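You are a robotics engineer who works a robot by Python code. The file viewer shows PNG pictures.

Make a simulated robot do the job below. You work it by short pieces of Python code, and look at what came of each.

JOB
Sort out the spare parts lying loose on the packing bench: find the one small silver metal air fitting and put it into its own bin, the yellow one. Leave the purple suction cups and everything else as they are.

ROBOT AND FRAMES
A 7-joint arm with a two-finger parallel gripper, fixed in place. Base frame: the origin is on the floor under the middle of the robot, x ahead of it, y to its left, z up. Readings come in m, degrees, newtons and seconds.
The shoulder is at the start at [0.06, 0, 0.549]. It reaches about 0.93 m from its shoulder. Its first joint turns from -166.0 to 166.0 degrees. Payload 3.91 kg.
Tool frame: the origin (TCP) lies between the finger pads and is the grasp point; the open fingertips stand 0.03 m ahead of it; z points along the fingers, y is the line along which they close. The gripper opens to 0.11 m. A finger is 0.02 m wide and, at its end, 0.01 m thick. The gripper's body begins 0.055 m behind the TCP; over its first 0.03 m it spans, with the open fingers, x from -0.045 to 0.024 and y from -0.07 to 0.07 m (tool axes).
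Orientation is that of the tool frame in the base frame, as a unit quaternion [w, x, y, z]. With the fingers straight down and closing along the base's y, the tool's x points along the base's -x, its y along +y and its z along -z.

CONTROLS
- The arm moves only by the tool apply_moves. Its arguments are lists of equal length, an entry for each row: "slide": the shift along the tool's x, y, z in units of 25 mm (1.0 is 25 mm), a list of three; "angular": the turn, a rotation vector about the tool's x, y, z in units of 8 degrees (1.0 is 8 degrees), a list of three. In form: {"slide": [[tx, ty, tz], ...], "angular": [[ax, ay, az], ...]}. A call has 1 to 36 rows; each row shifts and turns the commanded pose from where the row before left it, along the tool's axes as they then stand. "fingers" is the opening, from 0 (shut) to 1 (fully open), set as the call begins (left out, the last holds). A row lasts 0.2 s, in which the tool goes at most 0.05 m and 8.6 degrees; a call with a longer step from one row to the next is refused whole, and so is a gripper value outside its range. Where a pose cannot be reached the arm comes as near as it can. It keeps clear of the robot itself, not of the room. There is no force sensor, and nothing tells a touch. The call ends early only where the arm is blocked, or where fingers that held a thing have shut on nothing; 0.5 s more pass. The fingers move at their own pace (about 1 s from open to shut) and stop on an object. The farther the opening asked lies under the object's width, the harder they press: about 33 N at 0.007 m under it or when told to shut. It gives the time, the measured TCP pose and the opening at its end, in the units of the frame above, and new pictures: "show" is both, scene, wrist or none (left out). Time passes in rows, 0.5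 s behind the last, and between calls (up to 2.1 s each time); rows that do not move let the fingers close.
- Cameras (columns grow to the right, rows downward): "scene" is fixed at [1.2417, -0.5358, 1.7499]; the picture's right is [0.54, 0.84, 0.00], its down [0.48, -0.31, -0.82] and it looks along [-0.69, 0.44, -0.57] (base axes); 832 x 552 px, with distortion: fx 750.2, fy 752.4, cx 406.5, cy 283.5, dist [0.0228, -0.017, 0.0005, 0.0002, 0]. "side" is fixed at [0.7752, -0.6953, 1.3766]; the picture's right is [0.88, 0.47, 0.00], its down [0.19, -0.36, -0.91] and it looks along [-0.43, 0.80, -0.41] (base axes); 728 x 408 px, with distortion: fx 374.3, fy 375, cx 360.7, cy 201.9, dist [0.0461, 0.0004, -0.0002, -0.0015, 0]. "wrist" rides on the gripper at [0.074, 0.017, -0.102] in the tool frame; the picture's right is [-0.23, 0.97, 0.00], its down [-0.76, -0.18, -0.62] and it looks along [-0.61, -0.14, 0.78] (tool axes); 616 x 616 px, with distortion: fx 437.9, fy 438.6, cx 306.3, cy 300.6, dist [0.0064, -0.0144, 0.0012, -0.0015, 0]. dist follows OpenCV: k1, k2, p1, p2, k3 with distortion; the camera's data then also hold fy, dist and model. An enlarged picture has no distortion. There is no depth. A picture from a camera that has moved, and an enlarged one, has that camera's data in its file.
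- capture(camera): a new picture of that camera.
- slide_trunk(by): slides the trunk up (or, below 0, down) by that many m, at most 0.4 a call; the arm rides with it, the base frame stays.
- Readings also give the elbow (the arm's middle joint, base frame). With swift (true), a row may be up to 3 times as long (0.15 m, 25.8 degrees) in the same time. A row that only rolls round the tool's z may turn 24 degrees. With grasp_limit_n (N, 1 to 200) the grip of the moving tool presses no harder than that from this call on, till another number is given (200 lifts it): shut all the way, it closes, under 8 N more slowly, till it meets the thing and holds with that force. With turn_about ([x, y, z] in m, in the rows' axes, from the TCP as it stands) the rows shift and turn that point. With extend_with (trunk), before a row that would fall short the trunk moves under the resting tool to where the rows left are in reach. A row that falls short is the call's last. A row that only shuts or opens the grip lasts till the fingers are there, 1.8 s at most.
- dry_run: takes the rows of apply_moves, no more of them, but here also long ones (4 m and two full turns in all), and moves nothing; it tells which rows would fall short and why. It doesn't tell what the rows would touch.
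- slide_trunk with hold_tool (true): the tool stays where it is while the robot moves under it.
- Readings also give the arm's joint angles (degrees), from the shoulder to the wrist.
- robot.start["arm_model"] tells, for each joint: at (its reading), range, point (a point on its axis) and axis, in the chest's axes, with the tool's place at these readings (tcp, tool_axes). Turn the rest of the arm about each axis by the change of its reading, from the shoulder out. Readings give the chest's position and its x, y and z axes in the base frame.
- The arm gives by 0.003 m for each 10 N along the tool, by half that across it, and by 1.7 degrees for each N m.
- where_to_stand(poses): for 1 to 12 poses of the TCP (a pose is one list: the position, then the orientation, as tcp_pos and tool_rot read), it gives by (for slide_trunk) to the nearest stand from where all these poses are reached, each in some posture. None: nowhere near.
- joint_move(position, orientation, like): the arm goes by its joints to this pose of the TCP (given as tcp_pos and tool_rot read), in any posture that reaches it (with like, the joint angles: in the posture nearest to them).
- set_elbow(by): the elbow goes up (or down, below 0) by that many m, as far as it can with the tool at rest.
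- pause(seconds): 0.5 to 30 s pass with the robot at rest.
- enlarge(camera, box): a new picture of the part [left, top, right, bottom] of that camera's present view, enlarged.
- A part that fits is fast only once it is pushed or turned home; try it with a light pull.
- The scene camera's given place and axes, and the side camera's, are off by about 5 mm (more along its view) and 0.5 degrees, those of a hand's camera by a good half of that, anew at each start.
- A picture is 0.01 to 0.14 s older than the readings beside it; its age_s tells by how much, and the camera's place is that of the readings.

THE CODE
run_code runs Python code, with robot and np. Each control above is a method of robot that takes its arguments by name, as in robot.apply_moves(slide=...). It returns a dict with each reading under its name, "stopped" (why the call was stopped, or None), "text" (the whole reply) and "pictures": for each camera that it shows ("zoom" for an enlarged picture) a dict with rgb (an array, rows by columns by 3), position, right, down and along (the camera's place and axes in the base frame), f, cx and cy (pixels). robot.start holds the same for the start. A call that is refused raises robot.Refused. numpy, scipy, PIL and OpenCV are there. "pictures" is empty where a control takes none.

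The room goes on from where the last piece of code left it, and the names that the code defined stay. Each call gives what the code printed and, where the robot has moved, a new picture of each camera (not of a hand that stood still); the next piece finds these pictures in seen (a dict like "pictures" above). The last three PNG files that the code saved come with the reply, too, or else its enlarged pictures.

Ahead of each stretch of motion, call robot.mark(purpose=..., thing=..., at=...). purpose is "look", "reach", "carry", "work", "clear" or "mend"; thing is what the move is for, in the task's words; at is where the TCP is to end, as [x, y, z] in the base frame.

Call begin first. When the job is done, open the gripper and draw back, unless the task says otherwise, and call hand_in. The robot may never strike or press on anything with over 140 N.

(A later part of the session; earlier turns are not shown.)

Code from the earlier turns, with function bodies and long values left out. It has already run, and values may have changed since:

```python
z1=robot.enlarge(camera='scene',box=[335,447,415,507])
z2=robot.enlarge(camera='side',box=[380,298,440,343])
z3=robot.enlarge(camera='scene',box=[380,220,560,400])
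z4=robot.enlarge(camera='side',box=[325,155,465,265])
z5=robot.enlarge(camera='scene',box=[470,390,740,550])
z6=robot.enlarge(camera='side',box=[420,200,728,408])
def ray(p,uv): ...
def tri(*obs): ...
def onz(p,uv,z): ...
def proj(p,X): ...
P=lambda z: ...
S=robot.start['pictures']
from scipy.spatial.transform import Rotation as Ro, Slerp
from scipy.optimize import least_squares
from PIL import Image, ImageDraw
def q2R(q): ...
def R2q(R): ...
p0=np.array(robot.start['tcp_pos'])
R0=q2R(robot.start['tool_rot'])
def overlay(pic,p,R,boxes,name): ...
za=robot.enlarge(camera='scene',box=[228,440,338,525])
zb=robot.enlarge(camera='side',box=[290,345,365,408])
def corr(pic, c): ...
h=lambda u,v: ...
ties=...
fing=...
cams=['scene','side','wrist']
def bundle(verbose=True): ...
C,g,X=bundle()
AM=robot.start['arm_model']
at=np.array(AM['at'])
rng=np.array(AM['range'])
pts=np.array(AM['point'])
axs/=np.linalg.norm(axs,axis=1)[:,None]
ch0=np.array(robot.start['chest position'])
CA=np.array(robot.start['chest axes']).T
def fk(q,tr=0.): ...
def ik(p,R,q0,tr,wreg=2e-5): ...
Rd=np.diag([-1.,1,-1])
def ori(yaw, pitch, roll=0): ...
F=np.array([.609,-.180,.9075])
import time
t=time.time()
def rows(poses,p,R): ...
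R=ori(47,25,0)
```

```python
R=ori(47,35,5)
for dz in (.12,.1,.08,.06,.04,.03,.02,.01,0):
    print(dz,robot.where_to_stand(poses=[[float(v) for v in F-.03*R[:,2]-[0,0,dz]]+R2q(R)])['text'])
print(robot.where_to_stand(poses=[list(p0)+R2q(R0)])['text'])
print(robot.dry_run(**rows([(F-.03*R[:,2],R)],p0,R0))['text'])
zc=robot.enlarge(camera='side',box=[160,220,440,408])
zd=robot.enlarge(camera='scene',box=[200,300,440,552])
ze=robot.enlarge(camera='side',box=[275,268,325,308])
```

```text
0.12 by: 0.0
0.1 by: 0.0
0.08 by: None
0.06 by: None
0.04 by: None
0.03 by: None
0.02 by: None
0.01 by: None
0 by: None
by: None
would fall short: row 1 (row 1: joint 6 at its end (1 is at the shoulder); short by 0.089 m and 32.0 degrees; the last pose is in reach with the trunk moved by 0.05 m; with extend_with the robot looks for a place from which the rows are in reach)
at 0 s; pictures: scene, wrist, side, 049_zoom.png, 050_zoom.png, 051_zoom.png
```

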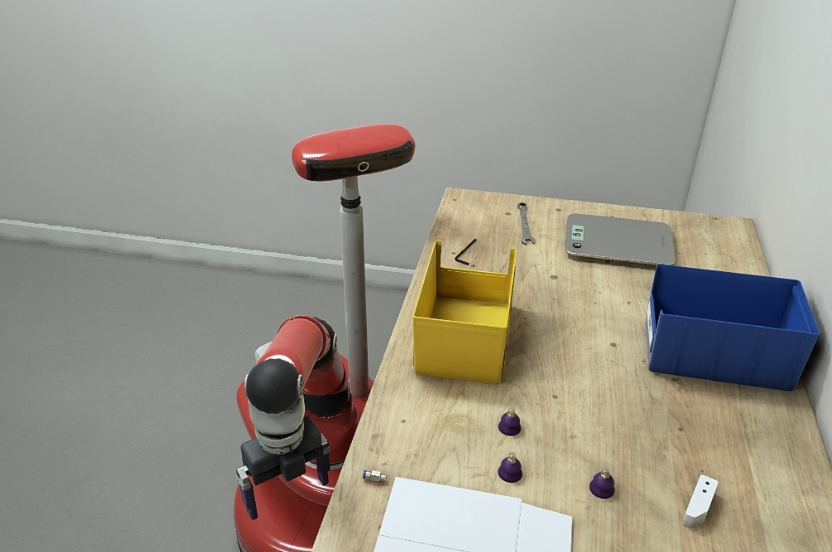

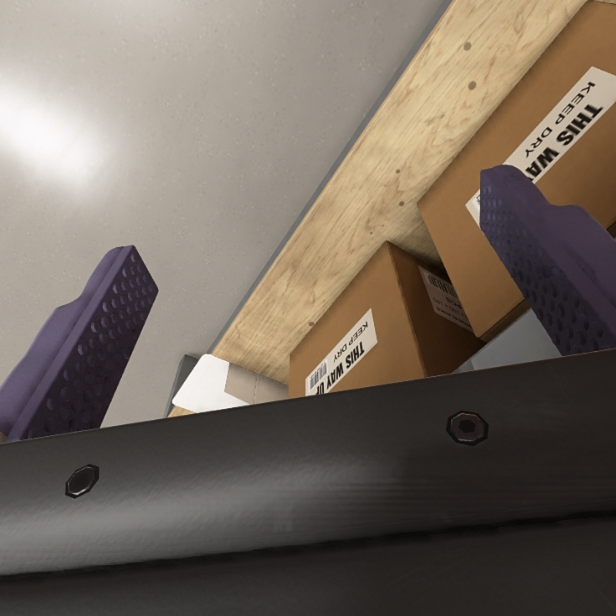

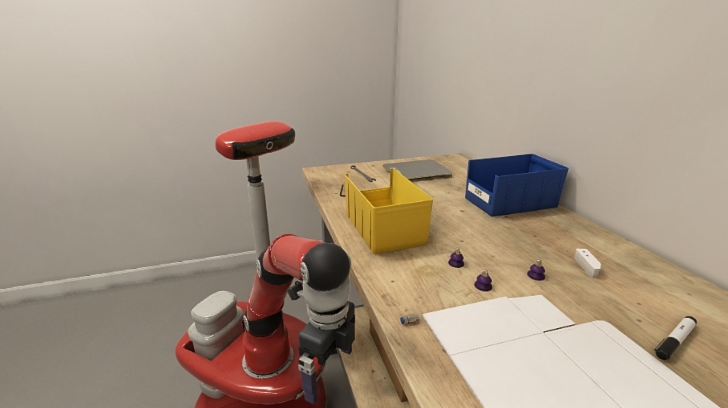

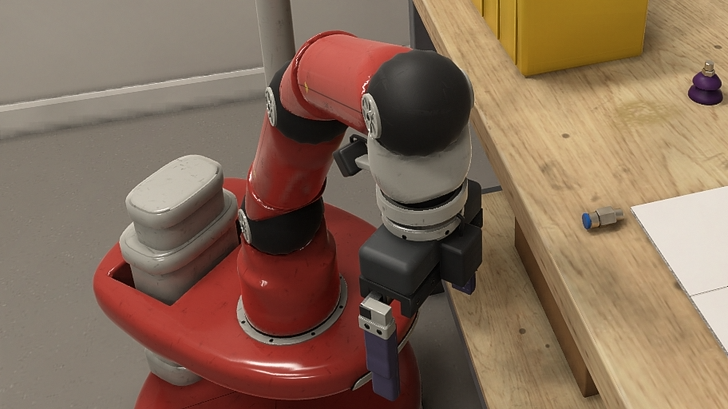

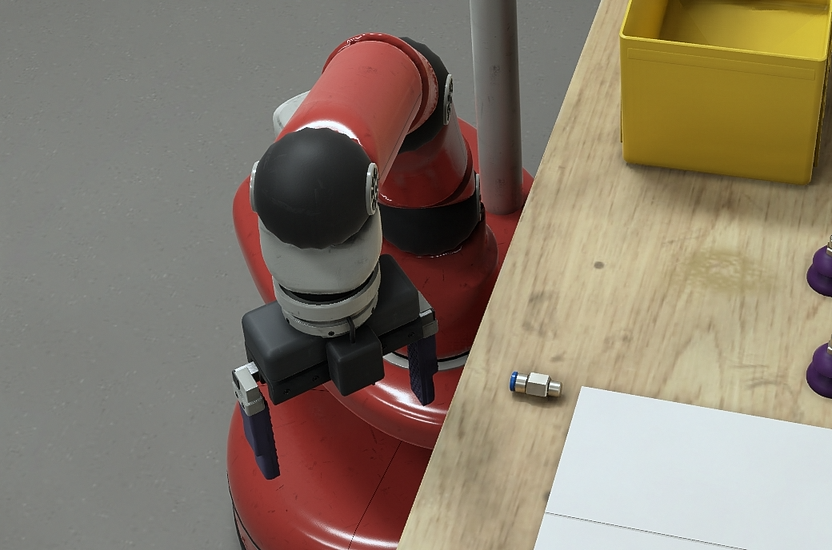

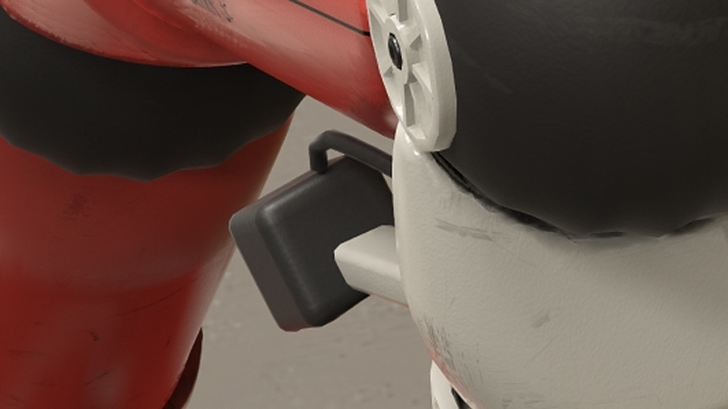

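```python
def boxpts(lo,hi,step=.005):
    ax=[np.linspace(l,h_,max(2,int(np.ceil((h_-l)/step))+1)) for l,h_ in zip(lo,hi)]
    G=np.stack(np.meshgrid(*ax,indexing='ij'),-1).reshape(-1,3)
    return G[np.any(np.isclose(G,lo)|np.isclose(G,hi),axis=1)]
Bc=np.array([[-.23,.97,0],[-.76,-.18,-.62],[-.61,-.14,.78]]).T
campts=boxpts((-.023,-.023,-.034),(.023,.023,.002))@Bc.T+[.074,.017,-.102]
def cyl(r,z0,z1): return np.array([[r*np.cos(a),r*np.sin(a),z] for a in np.linspace(0,6.283,48) for z in np.arange(z0,z1+1e-6,.005)])
def hand(w):
    return np.vstack([boxpts((-.01,w/2,0),(.01,w/2+.011,.03)),boxpts((-.01,-w/2-.011,0),(.01,-w/2,.03)),boxpts((-.012,w/2,-.06),(.012,w/2+.018,0)),boxpts((-.012,-w/2-.018,-.06),(.012,-w/2,0)),
     boxpts((-.024,-.057,-.105),(.024,.057,-.055)),boxpts((-.045,-.02,-.105),(-.024,.02,-.06)),cyl(.037,-.135,-.105),cyl(.048,-.205,-.135),campts])
im=Image.fromarray(P(ze)['rgb']);d=ImageDraw.Draw(im);pc=corr(P(ze),C['side'])
for v in campts:
    u=proj(pc,p0+R0@v);d.ellipse([u[0]-1,u[1]-1,u[0]+1,u[1]+1],fill='lime')
im.save('a.png')
bc=np.mean([X[k] for k in ('bNL','bNR','bFL','bFR')],0);bl=(X['bFL']+X['bFR']-X['bNL']-X['bNR'])[:2];bl=np.r_[bl/np.linalg.norm(bl),0];bs=np.array([bl[1],-bl[0],0])
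print(bc,bl,bs)
def sdbox(Pp,lo,hi):
    d=np.maximum(np.array(lo)-Pp,Pp-np.array(hi));return np.linalg.norm(np.maximum(d,0),axis=1)+np.minimum(d.max(1),0)
def binclear(W):
    L=np.c_[(W-bc)@bs,(W-bc)@bl,W[:,2]]
    return np.min([sdbox(L,(-.077,-.116,.9),(-.071,.116,1.026)),sdbox(L,(.071,-.116,.9),(.077,.116,1.026)),sdbox(L,(-.075,-.116,.9),(.075,-.111,1.026)),sdbox(L,(-.075,.111,.9),(.075,.116,.972))],0)
H=hand(.03)
for flip in (0,180):
 for yaw in (47,30,15,0,-20,-43):
  out=[]
  for pitch in (0,10,15,20,25):
    R=ori(yaw,pitch)@Ro.from_euler('z',flip,degrees=True).as_matrix();W0=(H-[0,0,.03])@R.T
    W0=W0[(W0[:,2]<.16)][::2]
    best=max((binclear(W0+np.r_[bc[:2],.915]+a*bs+b*bl).min(),a,b) for a in np.arange(-.04,.061,.005) for b in (-.06,-.04,-.02,0))
    out.append((pitch,*[int(round(v*1000)) for v in best]))
  print(flip,yaw,out)
e1=onz(corr(P(z1),C['scene']),(0,492),.901);e2=onz(corr(S['scene'],C['scene']),(447,187),.901);print(e1,e2)
```

```text
[0.41783515 0.12003106 1.02443558] [-0.7263822   0.68729099  0.        ] [0.68729099 0.7263822  0.        ]
0 47 [(0, 22, -20, 0), (10, 17, -5, 0), (15, 11, 5, 0), (20, 6, 15, 0), (25, 3, 25, 0)]
0 30 [(0, 12, -20, -20), (10, 6, -5, 0), (15, 4, 0, 0), (20, 1, 10, 0), (25, -2, 15, 0)]
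0 15 [(0, 6, 15, -20), (10, -1, 35, 0), (15, -2, 0, 0), (20, -3, 10, 0), (25, -3, 25, 0)]
0 0 [(0, 8, 5, -20), (10, 4, 20, -20), (15, 0, 30, -60), (20, 0, 35, 0), (25, 1, 40, 0)]
0 -20 [(0, 9, 0, -20), (10, 6, 5, 0), (15, 8, 10, 0), (20, 7, 15, -20), (25, 5, 20, -20)]
0 -43 [(0, 14, 0, 0), (10, 14, 0, -20), (15, 14, 0, 0), (20, 14, 0, 0), (25, 13, 0, 0)]
180 47 [(0, 22, 20, -20), (10, 26, 35, 0), (15, 25, 35, -20), (20, 21, 40, -20), (25, 17, 45, -20)]
180 30 [(0, 12, 20, -20), (10, 21, 25, 0), (15, 22, 30, 0), (20, 16, 35, 0), (25, 12, 40, 0)]
180 15 [(0, 6, -15, 0), (10, 19, 15, -20), (15, 15, 25, -20), (20, 14, 30, 0), (25, 11, 35, 0)]
180 0 [(0, 8, -5, 0), (10, 10, 10, 0), (15, 9, 20, -60), (20, 9, 25, 0), (25, 7, 30, 0)]
180 -20 [(0, 9, 0, 0), (10, 7, 5, 0), (15, 7, 10, 0), (20, 6, 15, -60), (25, 4, 20, -20)]
180 -43 [(0, 14, 0, 0), (10, 14, 0, -20), (15, 14, 0, 0), (20, 14, 0, 0), (25, 13, 0, 0)]
[ 0.6068 -0.2535  0.901 ] [-0.0709  0.4268  0.901 ]
at 0 s; pictures: a.png
```

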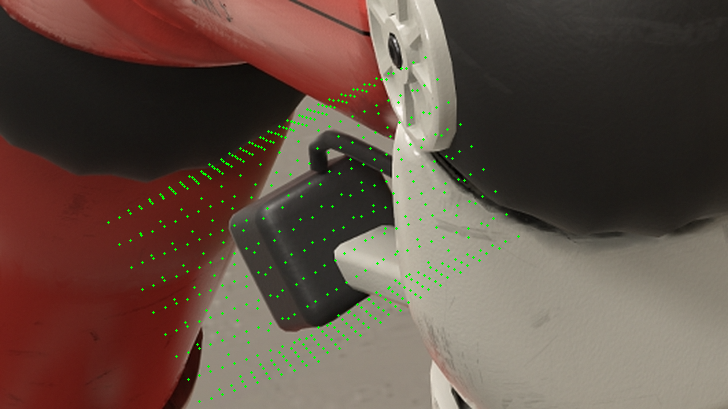

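```python
from scipy.interpolate import PchipInterpolator
campts=boxpts((-.018,-.018,-.028),(.018,.018,.001))@Bc.T+[.074,.017,-.102]
en=np.array([1,1,0])/2**.5;ZB=.901
def benchclear(W):
    L=np.c_[W@en-.354/2**.5,0*W[:,0],W[:,2]];return sdbox(L,(0,-1,.78),(.8,1,ZB))
def path(keys,ts,n):
    # keys: fingertip centre xyz, yaw, pitch, roll
    f=PchipInterpolator(ts,np.array(keys,float));s=np.linspace(0,1,n+1)[1:];s=.35*s+.65*(3*s**2-2*s**3)
    out=[]
    for k in f(s):
        R=ori(*k[3:]);out.append((k[:3]-.03*R[:,2],R))
    return out
def check(poses,p,R,q,tr,w):
    Hh=hand(w)
    for p2,R2 in poses:
        q,e=ik(p2,R2,q,tr);W=Hh@R2.T+p2;J=fk(q,tr)[2]
        A=np.vstack([np.linspace(J[1],J[3],20),np.linspace(J[3],J[5],20)])
        print((p2+.03*R2[:,2]).round(3),'step %.3f %.1f'%(np.linalg.norm(p2-p),np.degrees(Ro.from_matrix(R.T@R2).magnitude())),q.round(0),'err %.4f bench %.3f bin %.3f arm %.3f'%(e,benchclear(W).min(),binclear(W).min(),min(benchclear(A).min(),binclear(A).min())-.07));p,R=p2,R2
    return q
u=np.array([np.cos(np.radians(47)),np.sin(np.radians(47)),0])
p1=p0+[0,0,.085];tip1=p1+.03*R0[:,2]
pre=F-.018*u+[0,0,.03]
def approach(tip1): return path([[*tip1,0,0,0],[.532,-.255,.932,26,19,3],[*pre,47,35,2]],[0,.52,1],12)
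ap=approach(tip1)
q=check(ap,p1,R0,at,.085,.11)
print(robot.dry_run(**rows(ap,p1,R0))['text'])
```

```text
[ 0.493 -0.271  0.891] step 0.006 2.9 [ 29.  28.  -7.  38.   4. 113. -36.] err 0.0000 bench 0.041 bin 0.185 arm 0.091
[ 0.497 -0.271  0.899] step 0.008 4.2 [ 30.  27.  -6.  37.   5. 112. -39.] err 0.0000 bench 0.041 bin 0.184 arm 0.094
[ 0.503 -0.269  0.909] step 0.010 5.3 [ 31.  27.  -5.  36.   6. 111. -42.] err 0.0000 bench 0.039 bin 0.183 arm 0.097
[ 0.51  -0.266  0.918] step 0.011 6.1 [ 32.  26.  -3.  35.   9. 110. -46.] err 0.0000 bench 0.039 bin 0.181 arm 0.100
[ 0.52  -0.261  0.926] step 0.011 6.5 [ 34.  27.  -2.  34.  11. 109. -50.] err 0.0000 bench 0.040 bin 0.180 arm 0.103
[ 0.53  -0.256  0.932] step 0.011 6.7 [ 35.  27.   0.  33.  15. 108. -54.] err 0.0000 bench 0.039 bin 0.179 arm 0.106
[ 0.542 -0.249  0.934] step 0.012 6.5 [ 36.  28.   3.  32.  18. 107. -58.] err 0.0000 bench 0.037 bin 0.177 arm 0.108
[ 0.555 -0.237  0.935] step 0.015 6.1 [ 37.  29.   5.  30.  21. 106. -60.] err 0.0000 bench 0.034 bin 0.173 arm 0.108
[ 0.568 -0.224  0.937] step 0.017 5.4 [ 37.  31.   7.  28.  24. 107. -62.] err 0.0000 bench 0.029 bin 0.168 arm 0.105
[ 0.58  -0.211  0.937] step 0.016 4.5 [ 37.  33.   8.  25.  26. 107. -63.] err 0.0000 bench 0.028 bin 0.164 arm 0.098
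[ 0.59  -0.2    0.937] step 0.014 3.5 [ 36.  36.  10.  22.  27. 109. -62.] err 0.0000 bench 0.028 bin 0.161 arm 0.090
[ 0.597 -0.193  0.938] step 0.009 2.2 [ 35.  39.  11.  17.  28. 111. -62.] err 0.0000 bench 0.028 bin 0.159 arm 0.081
every row is in reach
at 0 s; pictures: scene, wrist, side
```

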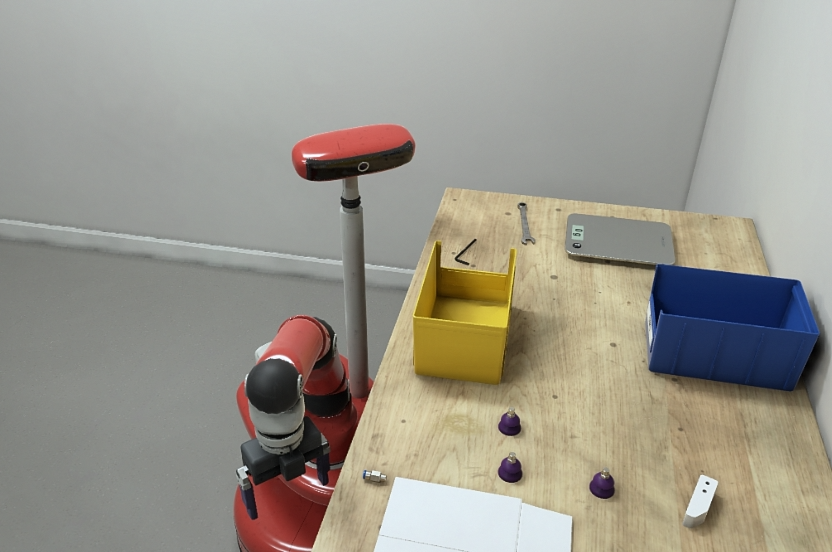

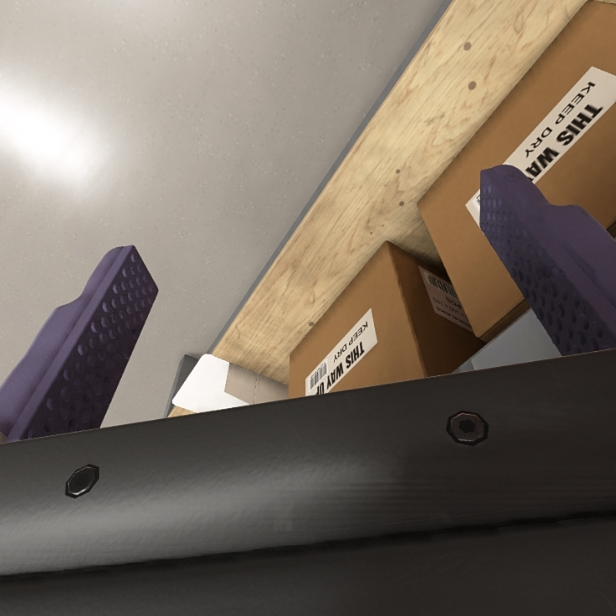

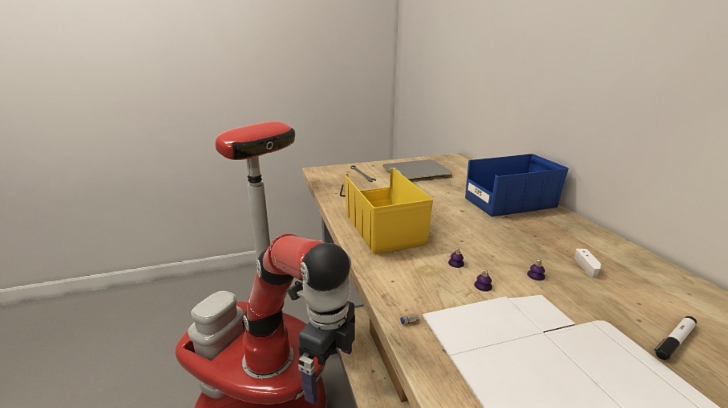

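```python
pre=F-.016*u+[0,0,.024]
def approach(tip1): return path([[*tip1,0,0,0],[.532,-.255,.929,26,20,3],[*pre,47,36,2]],[0,.52,1],12)
ap=approach(tip1)
q=check(ap[-3:],*ap[-4],np.array([37,31,7,28,24,107,-62.]),.085,.04)
G=F+.005*u+[0,0,.001];Rg=ori(47,34,1);pg=G-.03*Rg[:,2]
q=check([(pg,Rg)],*ap[-1],q,.085,.04);qg=q
B=lambda a,b,z:np.r_[bc[:2],z]+a*bs+b*bl
def carry(G,o): return path([[*G,*o],[*(G-.016*u+.004*bl+[0,0,.032]),47,37,6],[.535,-.10,1.035,47,41,10],[.47,0.0,1.072,47,37,7],[*B(0,-.01,1.062),46.6,29,3]],[0,.2,.48,.7,1],20)
ca=carry(G,(47,34,1))
q=check(ca,pg,Rg,q,.085,.016)
print()
dn=path([[*B(0,-.01,1.062),46.6,29,3],[*B(0,-.005,.99),46.6,19,1.5],[*B(-.003,-.005,.915),46.6,10,0]],[0,.5,1],10)
q=check(dn,*ca[-1],q,.085,.03)
allp=ap[3::4]+[(pg,Rg)]+ca+dn
print(len(allp),robot.dry_run(**rows(allp,p1,R0))['text'])
```

```text
[ 0.581 -0.21   0.931] step 0.017 4.5 [ 38.  31.   9.  32.  27. 104. -64.] err 0.0000 bench 0.024 bin 0.182 arm 0.106
[ 0.591 -0.199  0.931] step 0.014 3.5 [ 37.  33.  10.  30.  28. 104. -65.] err 0.0000 bench 0.024 bin 0.180 arm 0.100
[ 0.598 -0.192  0.932] step 0.010 2.2 [ 37.  34.  11.  27.  29. 105. -65.] err 0.0000 bench 0.024 bin 0.179 arm 0.094
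[ 0.612 -0.176  0.908] step 0.031 2.2 [ 34.  33.  10.  33.  27. 101. -65.] err 0.0000 bench 0.001 bin 0.174 arm 0.083
[ 0.612 -0.179  0.911] step 0.003 0.7 [ 35.  33.  10.  33.  27. 101. -66.] err 0.0000 bench 0.003 bin 0.175 arm 0.085
[ 0.611 -0.182  0.914] step 0.005 1.0 [ 35.  32.  10.  34.  28. 100. -66.] err 0.0000 bench 0.007 bin 0.176 arm 0.088
[ 0.609 -0.184  0.92 ] step 0.007 1.2 [ 36.  31.  10.  34.  28. 100. -67.] err 0.0000 bench 0.012 bin 0.175 arm 0.093
[ 0.605 -0.185  0.928] step 0.009 1.3 [ 36.  30.  11.  35.  29.  99. -68.] err 0.0000 bench 0.020 bin 0.173 arm 0.098
[ 0.6   -0.185  0.938] step 0.011 1.3 [ 37.  29.  11.  35.  29.  99. -68.] err 0.0000 bench 0.029 bin 0.169 arm 0.103
[ 0.592 -0.182  0.953] step 0.017 1.4 [ 38.  28.  11.  35.  30.  99. -68.] err 0.0000 bench 0.043 bin 0.162 arm 0.107
[ 0.58  -0.167  0.974] step 0.028 1.6 [ 38.  25.  11.  37.  31.  99. -68.] err 0.0000 bench 0.064 bin 0.144 arm 0.111
[ 0.565 -0.145  0.999] step 0.037 1.5 [ 38.  21.  12.  39.  32.  99. -66.] err 0.0000 bench 0.088 bin 0.124 arm 0.113
[ 0.547 -0.118  1.022] step 0.040 1.1 [ 37.  17.  12.  40.  33.  99. -65.] err 0.0000 bench 0.112 bin 0.107 arm 0.115
[ 0.53  -0.092  1.04 ] step 0.036 0.2 [ 36.  14.  13.  42.  33.  99. -62.] err 0.0000 bench 0.129 bin 0.090 arm 0.116
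[ 0.509 -0.063  1.055] step 0.039 1.1 [ 35.  11.  14.  43.  32. 101. -59.] err 0.0000 bench 0.144 bin 0.061 arm 0.116
[ 0.488 -0.031  1.067] step 0.040 1.8 [ 32.   8.  15.  42.  30. 103. -54.] err 0.0000 bench 0.157 bin 0.038 arm 0.115
[ 0.471 -0.002  1.072] step 0.034 1.8 [ 29.   6.  16.  43.  28. 104. -50.] err 0.0000 bench 0.163 bin 0.038 arm 0.115
[0.459 0.022 1.072] step 0.027 1.6 [ 27.   4.  17.  44.  26. 104. -47.] err 0.0000 bench 0.163 bin 0.041 arm 0.115
[0.449 0.045 1.071] step 0.025 1.6 [ 25.   3.  19.  45.  24. 105. -43.] err 0.0000 bench 0.163 bin 0.045 arm 0.115
[0.441 0.064 1.07 ] step 0.021 1.5 [ 23.   2.  21.  46.  21. 105. -40.] err 0.0000 bench 0.162 bin 0.053 arm 0.114
[0.434 0.081 1.069] step 0.018 1.4 [ 21.   2.  22.  46.  19. 106. -37.] err 0.0000 bench 0.161 bin 0.058 arm 0.110
[0.43  0.095 1.066] step 0.015 1.3 [ 19.   2.  24.  45.  17. 106. -34.] err 0.0000 bench 0.159 bin 0.062 arm 0.105
[0.427 0.106 1.064] step 0.011 1.0 [ 17.   2.  25.  45.  16. 106. -32.] err 0.0000 bench 0.157 bin 0.066 arm 0.101
[0.425 0.113 1.062] step 0.008 0.8 [ 16.   2.  26.  45.  14. 107. -30.] err 0.0000 bench 0.155 bin 0.069 arm 0.098

[0.425 0.114 1.054] step 0.007 1.1 [ 16.   2.  26.  47.  14. 106. -31.] err 0.0000 bench 0.148 bin 0.066 arm 0.095
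[0.424 0.115 1.042] step 0.012 1.8 [ 16.   1.  26.  50.  13. 106. -31.] err 0.0000 bench 0.136 bin 0.060 arm 0.092
[0.423 0.116 1.027] step 0.015 2.2 [ 16.   0.  26.  54.  13. 105. -31.] err 0.0000 bench 0.121 bin 0.053 arm 0.086
[0.422 0.116 1.009] step 0.017 2.5 [ 16.  -1.  26.  58.  12. 104. -32.] err 0.0000 bench 0.104 bin 0.048 arm 0.078
[0.421 0.117 0.99 ] step 0.019 2.6 [ 16.  -1.  26.  62.  11. 103. -32.] err 0.0000 bench 0.085 bin 0.041 arm 0.069
[0.421 0.116 0.971] step 0.019 2.5 [ 15.  -2.  26.  65.  10. 102. -32.] err 0.0000 bench 0.066 bin 0.029 arm 0.058
[0.42  0.116 0.952] step 0.018 2.3 [ 15.  -2.  27.  69.   9. 101. -32.] err 0.0000 bench 0.048 bin 0.025 arm 0.047
[0.42  0.116 0.936] step 0.016 1.9 [ 15.  -3.  27.  72.   8. 100. -33.] err 0.0000 bench 0.033 bin 0.024 arm 0.036
[0.42  0.115 0.923] step 0.013 1.5 [ 15.  -3.  27.  74.   7.  99. -33.] err 0.0000 bench 0.020 bin 0.022 arm 0.027
[0.419 0.114 0.915] step 0.008 0.9 [ 15.  -3.  27.  75.   7.  99. -33.] err 0.0000 bench 0.012 bin 0.017 arm 0.022
34 every row is in reach
at 0 s; pictures: scene, wrist, side
```

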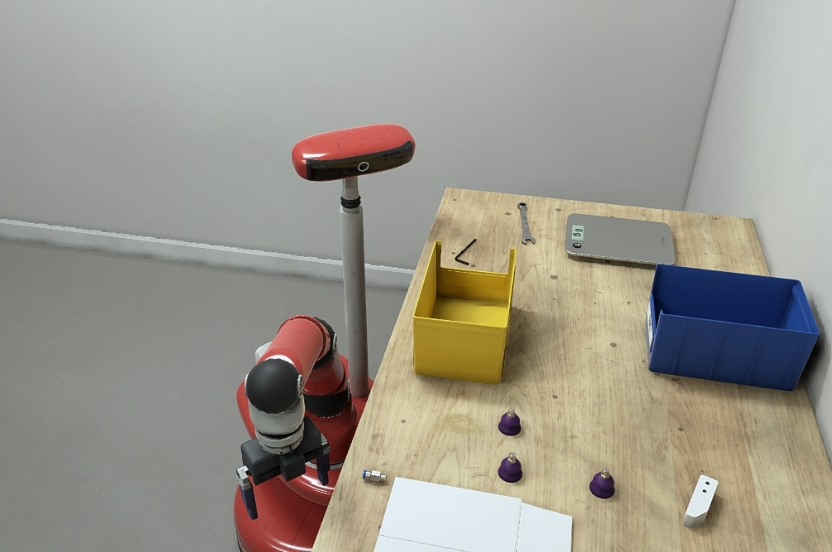

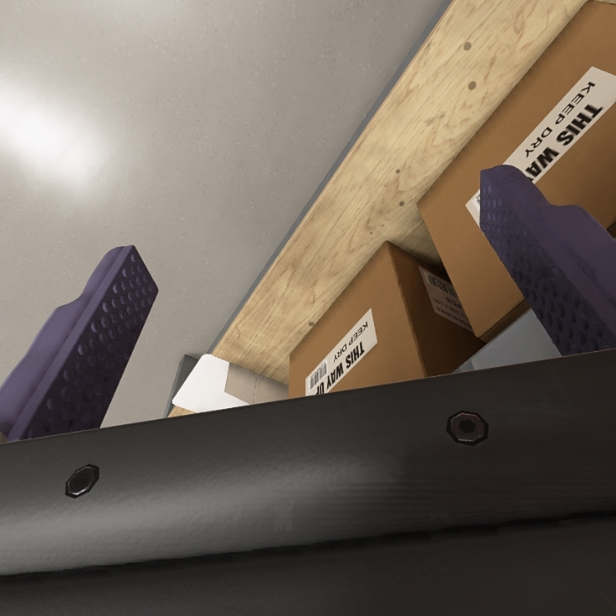

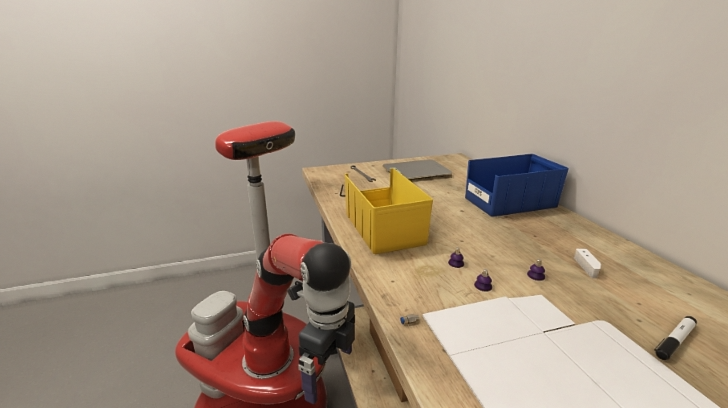

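```python
robot.mark(purpose='reach',thing='silver metal air fitting',at=[round(float(v),4) for v in ap[-1][0]])
r1=robot.slide_trunk(by=0.085);print(r1['text'])
pose=lambda r:(np.array(r['tcp_pos']),q2R(r['tool_rot']))
p,R=pose(r1)
ap=approach(p+.03*R[:,2]);rw=rows(ap,p,R)
dr=robot.dry_run(**rw)['text'];print(dr)
if r1['stopped'] is None and p[2]>.905 and 'every row is in reach' in dr:
    r2=robot.apply_moves(**rw,fingers=0.04/0.11);print(r2['text'],ap[-1][0],R2q(ap[-1][1]))
```

```text
time_s: 1.6
tcp_pos: [0.4918, -0.2723, 0.9155]
tool_rot: [-0.001, 0.001, 1.0, 0.0]
width: 0.1098
joint angles: [29.1, 27.6, -7.2, 38.9, 3.7, 113.7, -34.0]
elbow: [0.2386, -0.1026, 0.9479]
trunk travel left (down, up): [-0.189, 0.001]
chest position: [0.0019, -0.0002, 0.6341]
chest axes: [[1.0, 0.0, -0.0022], [0.0, 1.0, 0.0005], [0.0022, -0.0005, 1.0]]
every row is in reach
time_s: 5.1
tcp_pos: [0.5845, -0.2029, 0.9575]
tool_rot: [0.29, -0.385, 0.869, 0.11]
width: 0.0396
joint angles: [36.8, 33.0, 10.3, 29.0, 29.9, 104.6, -65.1]
elbow: [0.2529, -0.1355, 0.9261]
joints allow a turn about the tool's z of: [240.0, -110.0]
trunk travel left (down, up): [-0.189, 0.001]
chest position: [0.0019, -0.0002, 0.6341]
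chest axes: [[1.0, 0.0, -0.0022], [0.0, 1.0, 0.0005], [0.0022, -0.0005, 1.0]] [ 0.58544249 -0.20402035  0.95575572] [0.28996251332413486, -0.3841209290437404, 0.8698926332663213, 0.1079799024185055]
at 5 s; pictures: scene, wrist, side
```

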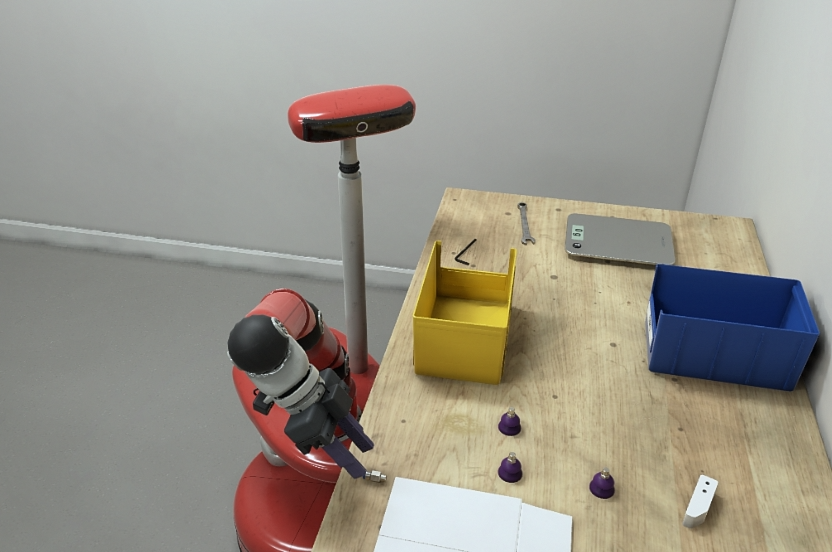

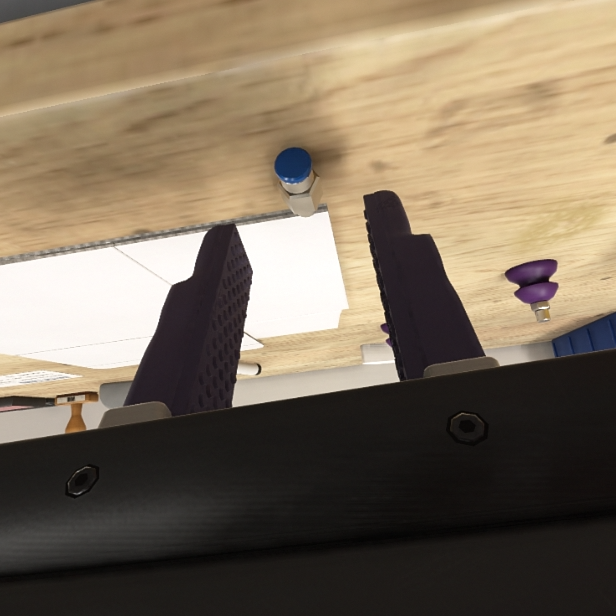

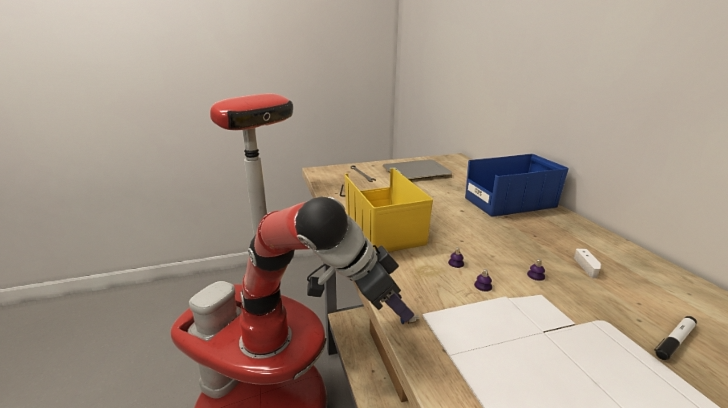

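```python
y1=P(robot.enlarge(camera='scene',box=[335,432,415,497]))
y2=P(robot.enlarge(camera='side',box=[380,295,440,340]))
y3=P(robot.enlarge(camera='wrist',box=[200,100,400,300]))
def big(p,n,gm=.6): Image.fromarray(p['rgb']).resize((p['rgb'].shape[1]*2,p['rgb'].shape[0]*2),Image.LANCZOS).point(lambda v:int(255*(v/255)**gm)).save(n)
big(y1,'a.png');big(y2,'b.png');big(y3,'c.png',.8)
S2=dict(seen);p2,R2=pose(r2)
print({a:b for a,b in y3.items() if a!='rgb'}, p2+R2@[.074,.017,-.102])
print(robot.capture(camera='wrist')['text'])
```

```text
{'position': array([ 0.4905, -0.2775,  0.9963]), 'right': array([-0.5915,  0.7997,  0.1025]), 'down': array([0.2758, 0.0813, 0.9578]), 'along': array([ 0.7576,  0.5948, -0.2687]), 'f': 1348.0, 'cx': 326.7, 'cy': 617.6, 'age_s': 0.035} [ 0.48964502 -0.27846075  0.99573748]
taken
at 5 s; pictures: a.png, b.png, c.png
```

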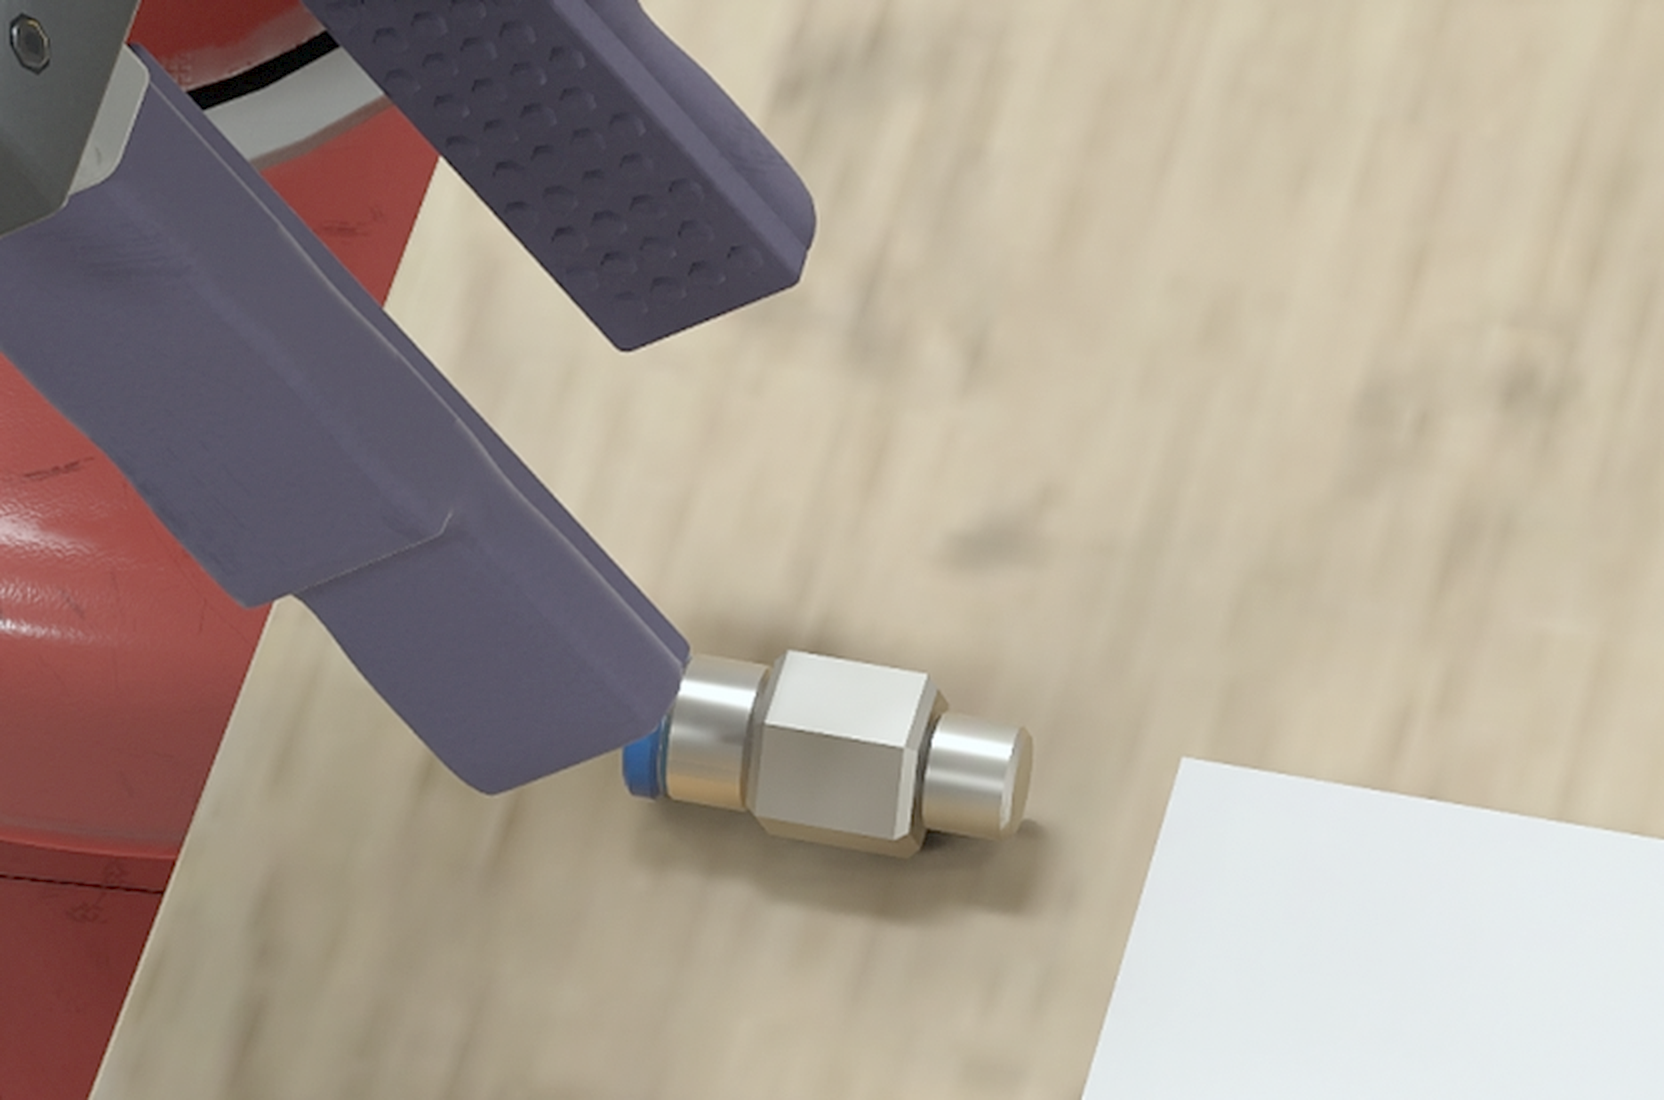

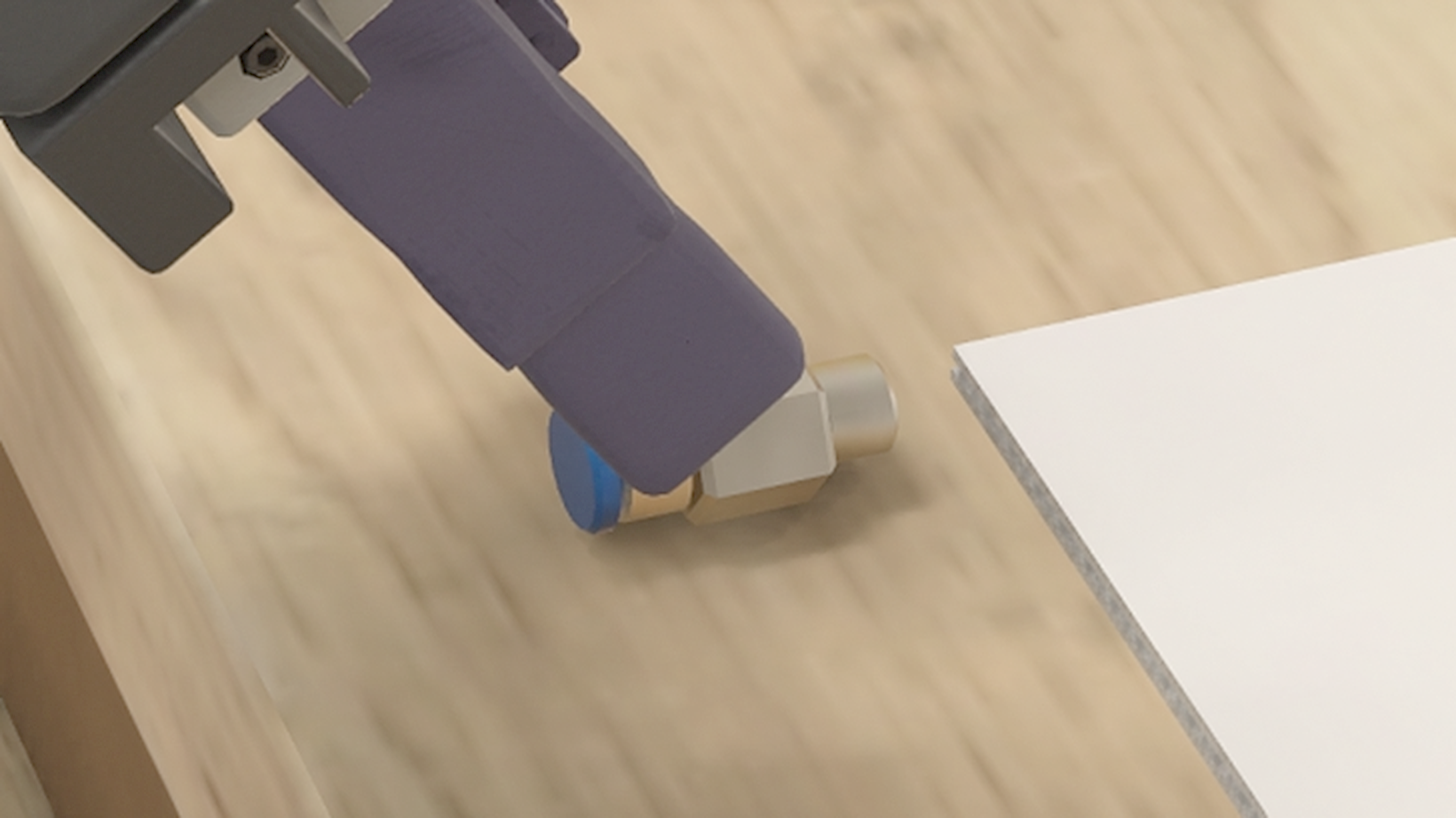

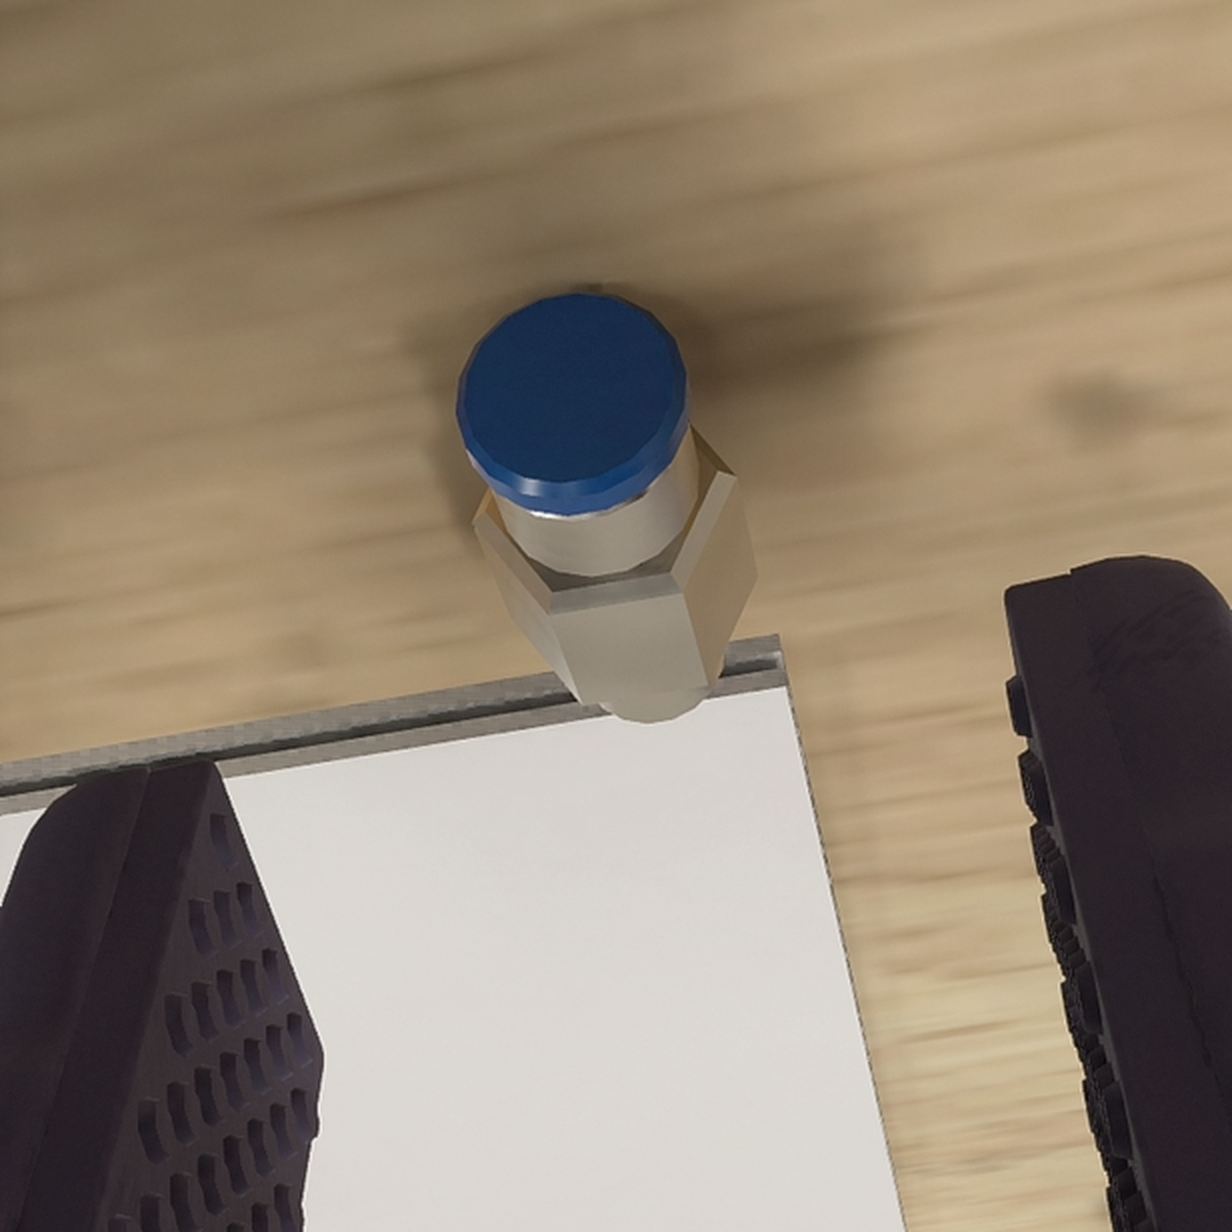

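```python
print(R0.T@(S['wrist']['position']-p0),R2.T@(y3['position']-p2),R2.T@(S2['wrist']['position']-p2))
def ride(pic,p,R):
    q=dict(pic);T=R@R0.T;q['position']=p+T@(S['wrist']['position']-p0)
    for k in ('right','down','along'): q[k]=T@S['wrist'][k]
    return q
y3r=ride(y3,p2,R2);print(y3r['along'],y3['along'])
for n,uv in dict(h1=(682,592),h3=(551,613),h2=(708,683),h4=(582,703),card=(787,686),knot=(1100,405)).items(): ties[n].append(('wrist',y3r,h(*uv)))
ties['h5']=[('wrist',y3r,h(474,523)),('scene',y1,h(752,815)),('side',y2,h(718,497))]
ties['h6']=[('scene',y1,h(895,838)),('side',y2,h(828,474))]
ties['h8']=[('scene',y1,h(772,835)),('side',y2,h(702,524))]
ties['kb']=[('wrist',y3r,h(778,634)),('side',y2,h(951,376))]
ties['c1'].append(('wrist',ride(S2['wrist'],p2,R2),(544,320)))
w=.0396
fing+=[(1,1,p2,R2,w,'scene',y1,h(623,354)),(-1,1,p2,R2,w,'scene',y1,h(800,283)),(-1,-1,p2,R2,w,'scene',y1,h(692,643)),(1,1,p2,R2,w,'wrist',y3r,h(1004,586)),(1,-1,p2,R2,w,'wrist',y3r,h(214,759)),(-1,-1,p2,R2,w,'wrist',y3r,h(325,1055))]
C,g,X=bundle()
top=np.mean([X[k] for k in ('h1','h2','h3','h4')],0);a=X['h2']+X['h4']-X['h1']-X['h3'];print(top,np.degrees(np.arctan2(a[1],a[0])))
```

```text
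[ 0.07264154  0.01764907 -0.10289061] [ 0.07262933  0.01700758 -0.10169721] [ 0.07262933  0.01700758 -0.10169721]
[ 0.75560797  0.59744308 -0.26830786] [ 0.7576  0.5948 -0.2687]
cost 16.248301145562554 70 max 1.7896711497449767 g [-0.0004  0.0009 -0.0006]
scene [ 0.2  1.1 -0.4] [-0.29  0.2   0.06]
side [ 1.2 -0.9 -0.6] [ 0.01  0.39 -0.1 ]
wrist [-0.5 -2.6  6.9] [ 0.1 -0.   0.1]
card [ 0.6225 -0.1554  0.9045] [0.0005 0.0006 0.0008]
knot [ 0.5905 -0.1552  0.901 ] [0.0005 0.0006 0.0008]
h1 [ 0.602  -0.1817  0.9143] [0.0005 0.0005 0.0008]
h2 [ 0.6104 -0.1731  0.9142] [0.0005 0.0005 0.0008]
h3 [ 0.6077 -0.187   0.9142] [0.0005 0.0005 0.0008]
h4 [ 0.6162 -0.1787  0.9142] [0.0005 0.0005 0.0008]
bNL [ 0.4495 -0.0116  1.0232] [0.0021 0.0026 0.0022]
bNR [0.5511 0.0938 1.0238] [0.0019 0.003  0.0023]
bFL [0.2864 0.1428 1.0255] [0.0031 0.0037 0.0026]
bFR [0.385  0.2504 1.0261] [0.0028 0.0043 0.0028]
c1 [0.6318 0.0465 0.9397] [0.0011 0.0019 0.0014]
c2 [ 0.7024 -0.0088  0.9386] [0.0016 0.0025 0.0024]
c3 [0.7952 0.0824 0.9391] [0.0018 0.003  0.0027]
s1 [ 0.5145 -0.3175  0.8952] [0.001  0.0008 0.0015]
s2 [ 0.5144 -0.2968  0.8951] [0.0009 0.0007 0.0014]
w1 [ 0.5012 -0.3406  0.8966] [0.0011 0.0008 0.0016]
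w2 [ 0.4811 -0.3317  0.8957] [0.0011 0.0008 0.0015]
body [ 0.513  -0.3262  0.8856] [0.0023 0.0018 0.0033]
h5 [ 0.6103 -0.1902  0.9074] [0.0005 0.0005 0.0008]
h6 [ 0.6183 -0.1811  0.9064] [0.0007 0.0007 0.0011]
h8 [ 0.6078 -0.187   0.9003] [0.0007 0.0007 0.0011]
kb [ 0.6224 -0.1556  0.9007] [0.0006 0.0007 0.0009]
[ 0.60908083 -0.1801307   0.91421367] 45.094102008812584
at 5 s; pictures: none, as the robot has not moved
```

```python
ZB=.9005;F=np.array([.6091,-.1801,.9073]);u=np.array([np.cos(np.radians(45.7)),np.sin(np.radians(45.7)),0])
og=(45.7,33,0.3);G=F+.005*u;G[2]=.9019+.01*np.sin(np.radians(33));Rg=ori(*og);pg=G-.03*Rg[:,2]
def line(p,R,p_,R_,ss):
    sl=Slerp([0,1],Ro.from_matrix([R,R_]));return [(p+(p_-p)*s,sl(s).as_matrix()) for s in ss]
ds=line(p2,R2,pg,Rg,[.2,.47,.73,.91,1])
check(ds,p2,R2,np.array(r2['joint angles']),.085,.04)
rw=rows(ds,p2,R2);dr=robot.dry_run(**rw)['text'];print(dr)
if 'every row is in reach' in dr:
    robot.mark(purpose='reach',thing='silver metal air fitting',at=[round(float(v),4) for v in pg])
    r3=robot.apply_moves(**rw);print(r3['text'],pg,R2q(Rg))
    y1=P(robot.enlarge(camera='scene',box=[335,437,415,502]))
    y2=P(robot.enlarge(camera='side',box=[380,295,440,340]))
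    y3=P(robot.enlarge(camera='wrist',box=[200,130,400,330]))
```

```text
[ 0.6   -0.188  0.928] step 0.007 0.8 [ 36.  34.  10.  28.  29. 105. -64.] err 0.0000 bench 0.021 bin 0.177 arm 0.091
[ 0.604 -0.184  0.921] step 0.009 1.0 [ 35.  34.  10.  30.  28. 104. -64.] err 0.0000 bench 0.014 bin 0.175 arm 0.087
[ 0.608 -0.18   0.914] step 0.009 1.0 [ 34.  33.   9.  31.  28. 103. -64.] err 0.0000 bench 0.008 bin 0.175 arm 0.084
[ 0.611 -0.178  0.91 ] step 0.006 0.7 [ 34.  33.   9.  32.  27. 102. -64.] err 0.0000 bench 0.003 bin 0.174 arm 0.081
[ 0.613 -0.177  0.907] step 0.003 0.3 [ 33.  33.   9.  32.  27. 102. -63.] err 0.0000 bench 0.001 bin 0.174 arm 0.080
every row is in reach
time_s: 6.6
tcp_pos: [0.6028, -0.1879, 0.931]
tool_rot: [0.263, -0.373, 0.884, 0.105]
width: 0.0396
joint angles: [33.4, 32.1, 9.0, 34.3, 26.7, 100.9, -63.9]
elbow: [0.2563, -0.1218, 0.9303]
joints allow a turn about the tool's z of: [240.0, -110.0]
trunk travel left (down, up): [-0.189, 0.001]
chest position: [0.002, -0.0002, 0.6341]
chest axes: [[1.0, 0.0, -0.0024], [0.0, 1.0, 0.0004], [0.0024, -0.0004, 1.0]] [ 0.60108627 -0.18812335  0.93250616] [0.2627009917702182, -0.3730127223593191, 0.8832842378229581, 0.10797524297055161]
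at 7 s; pictures: scene, wrist, side, 067_zoom.png, 068_zoom.png, 069_zoom.png
```

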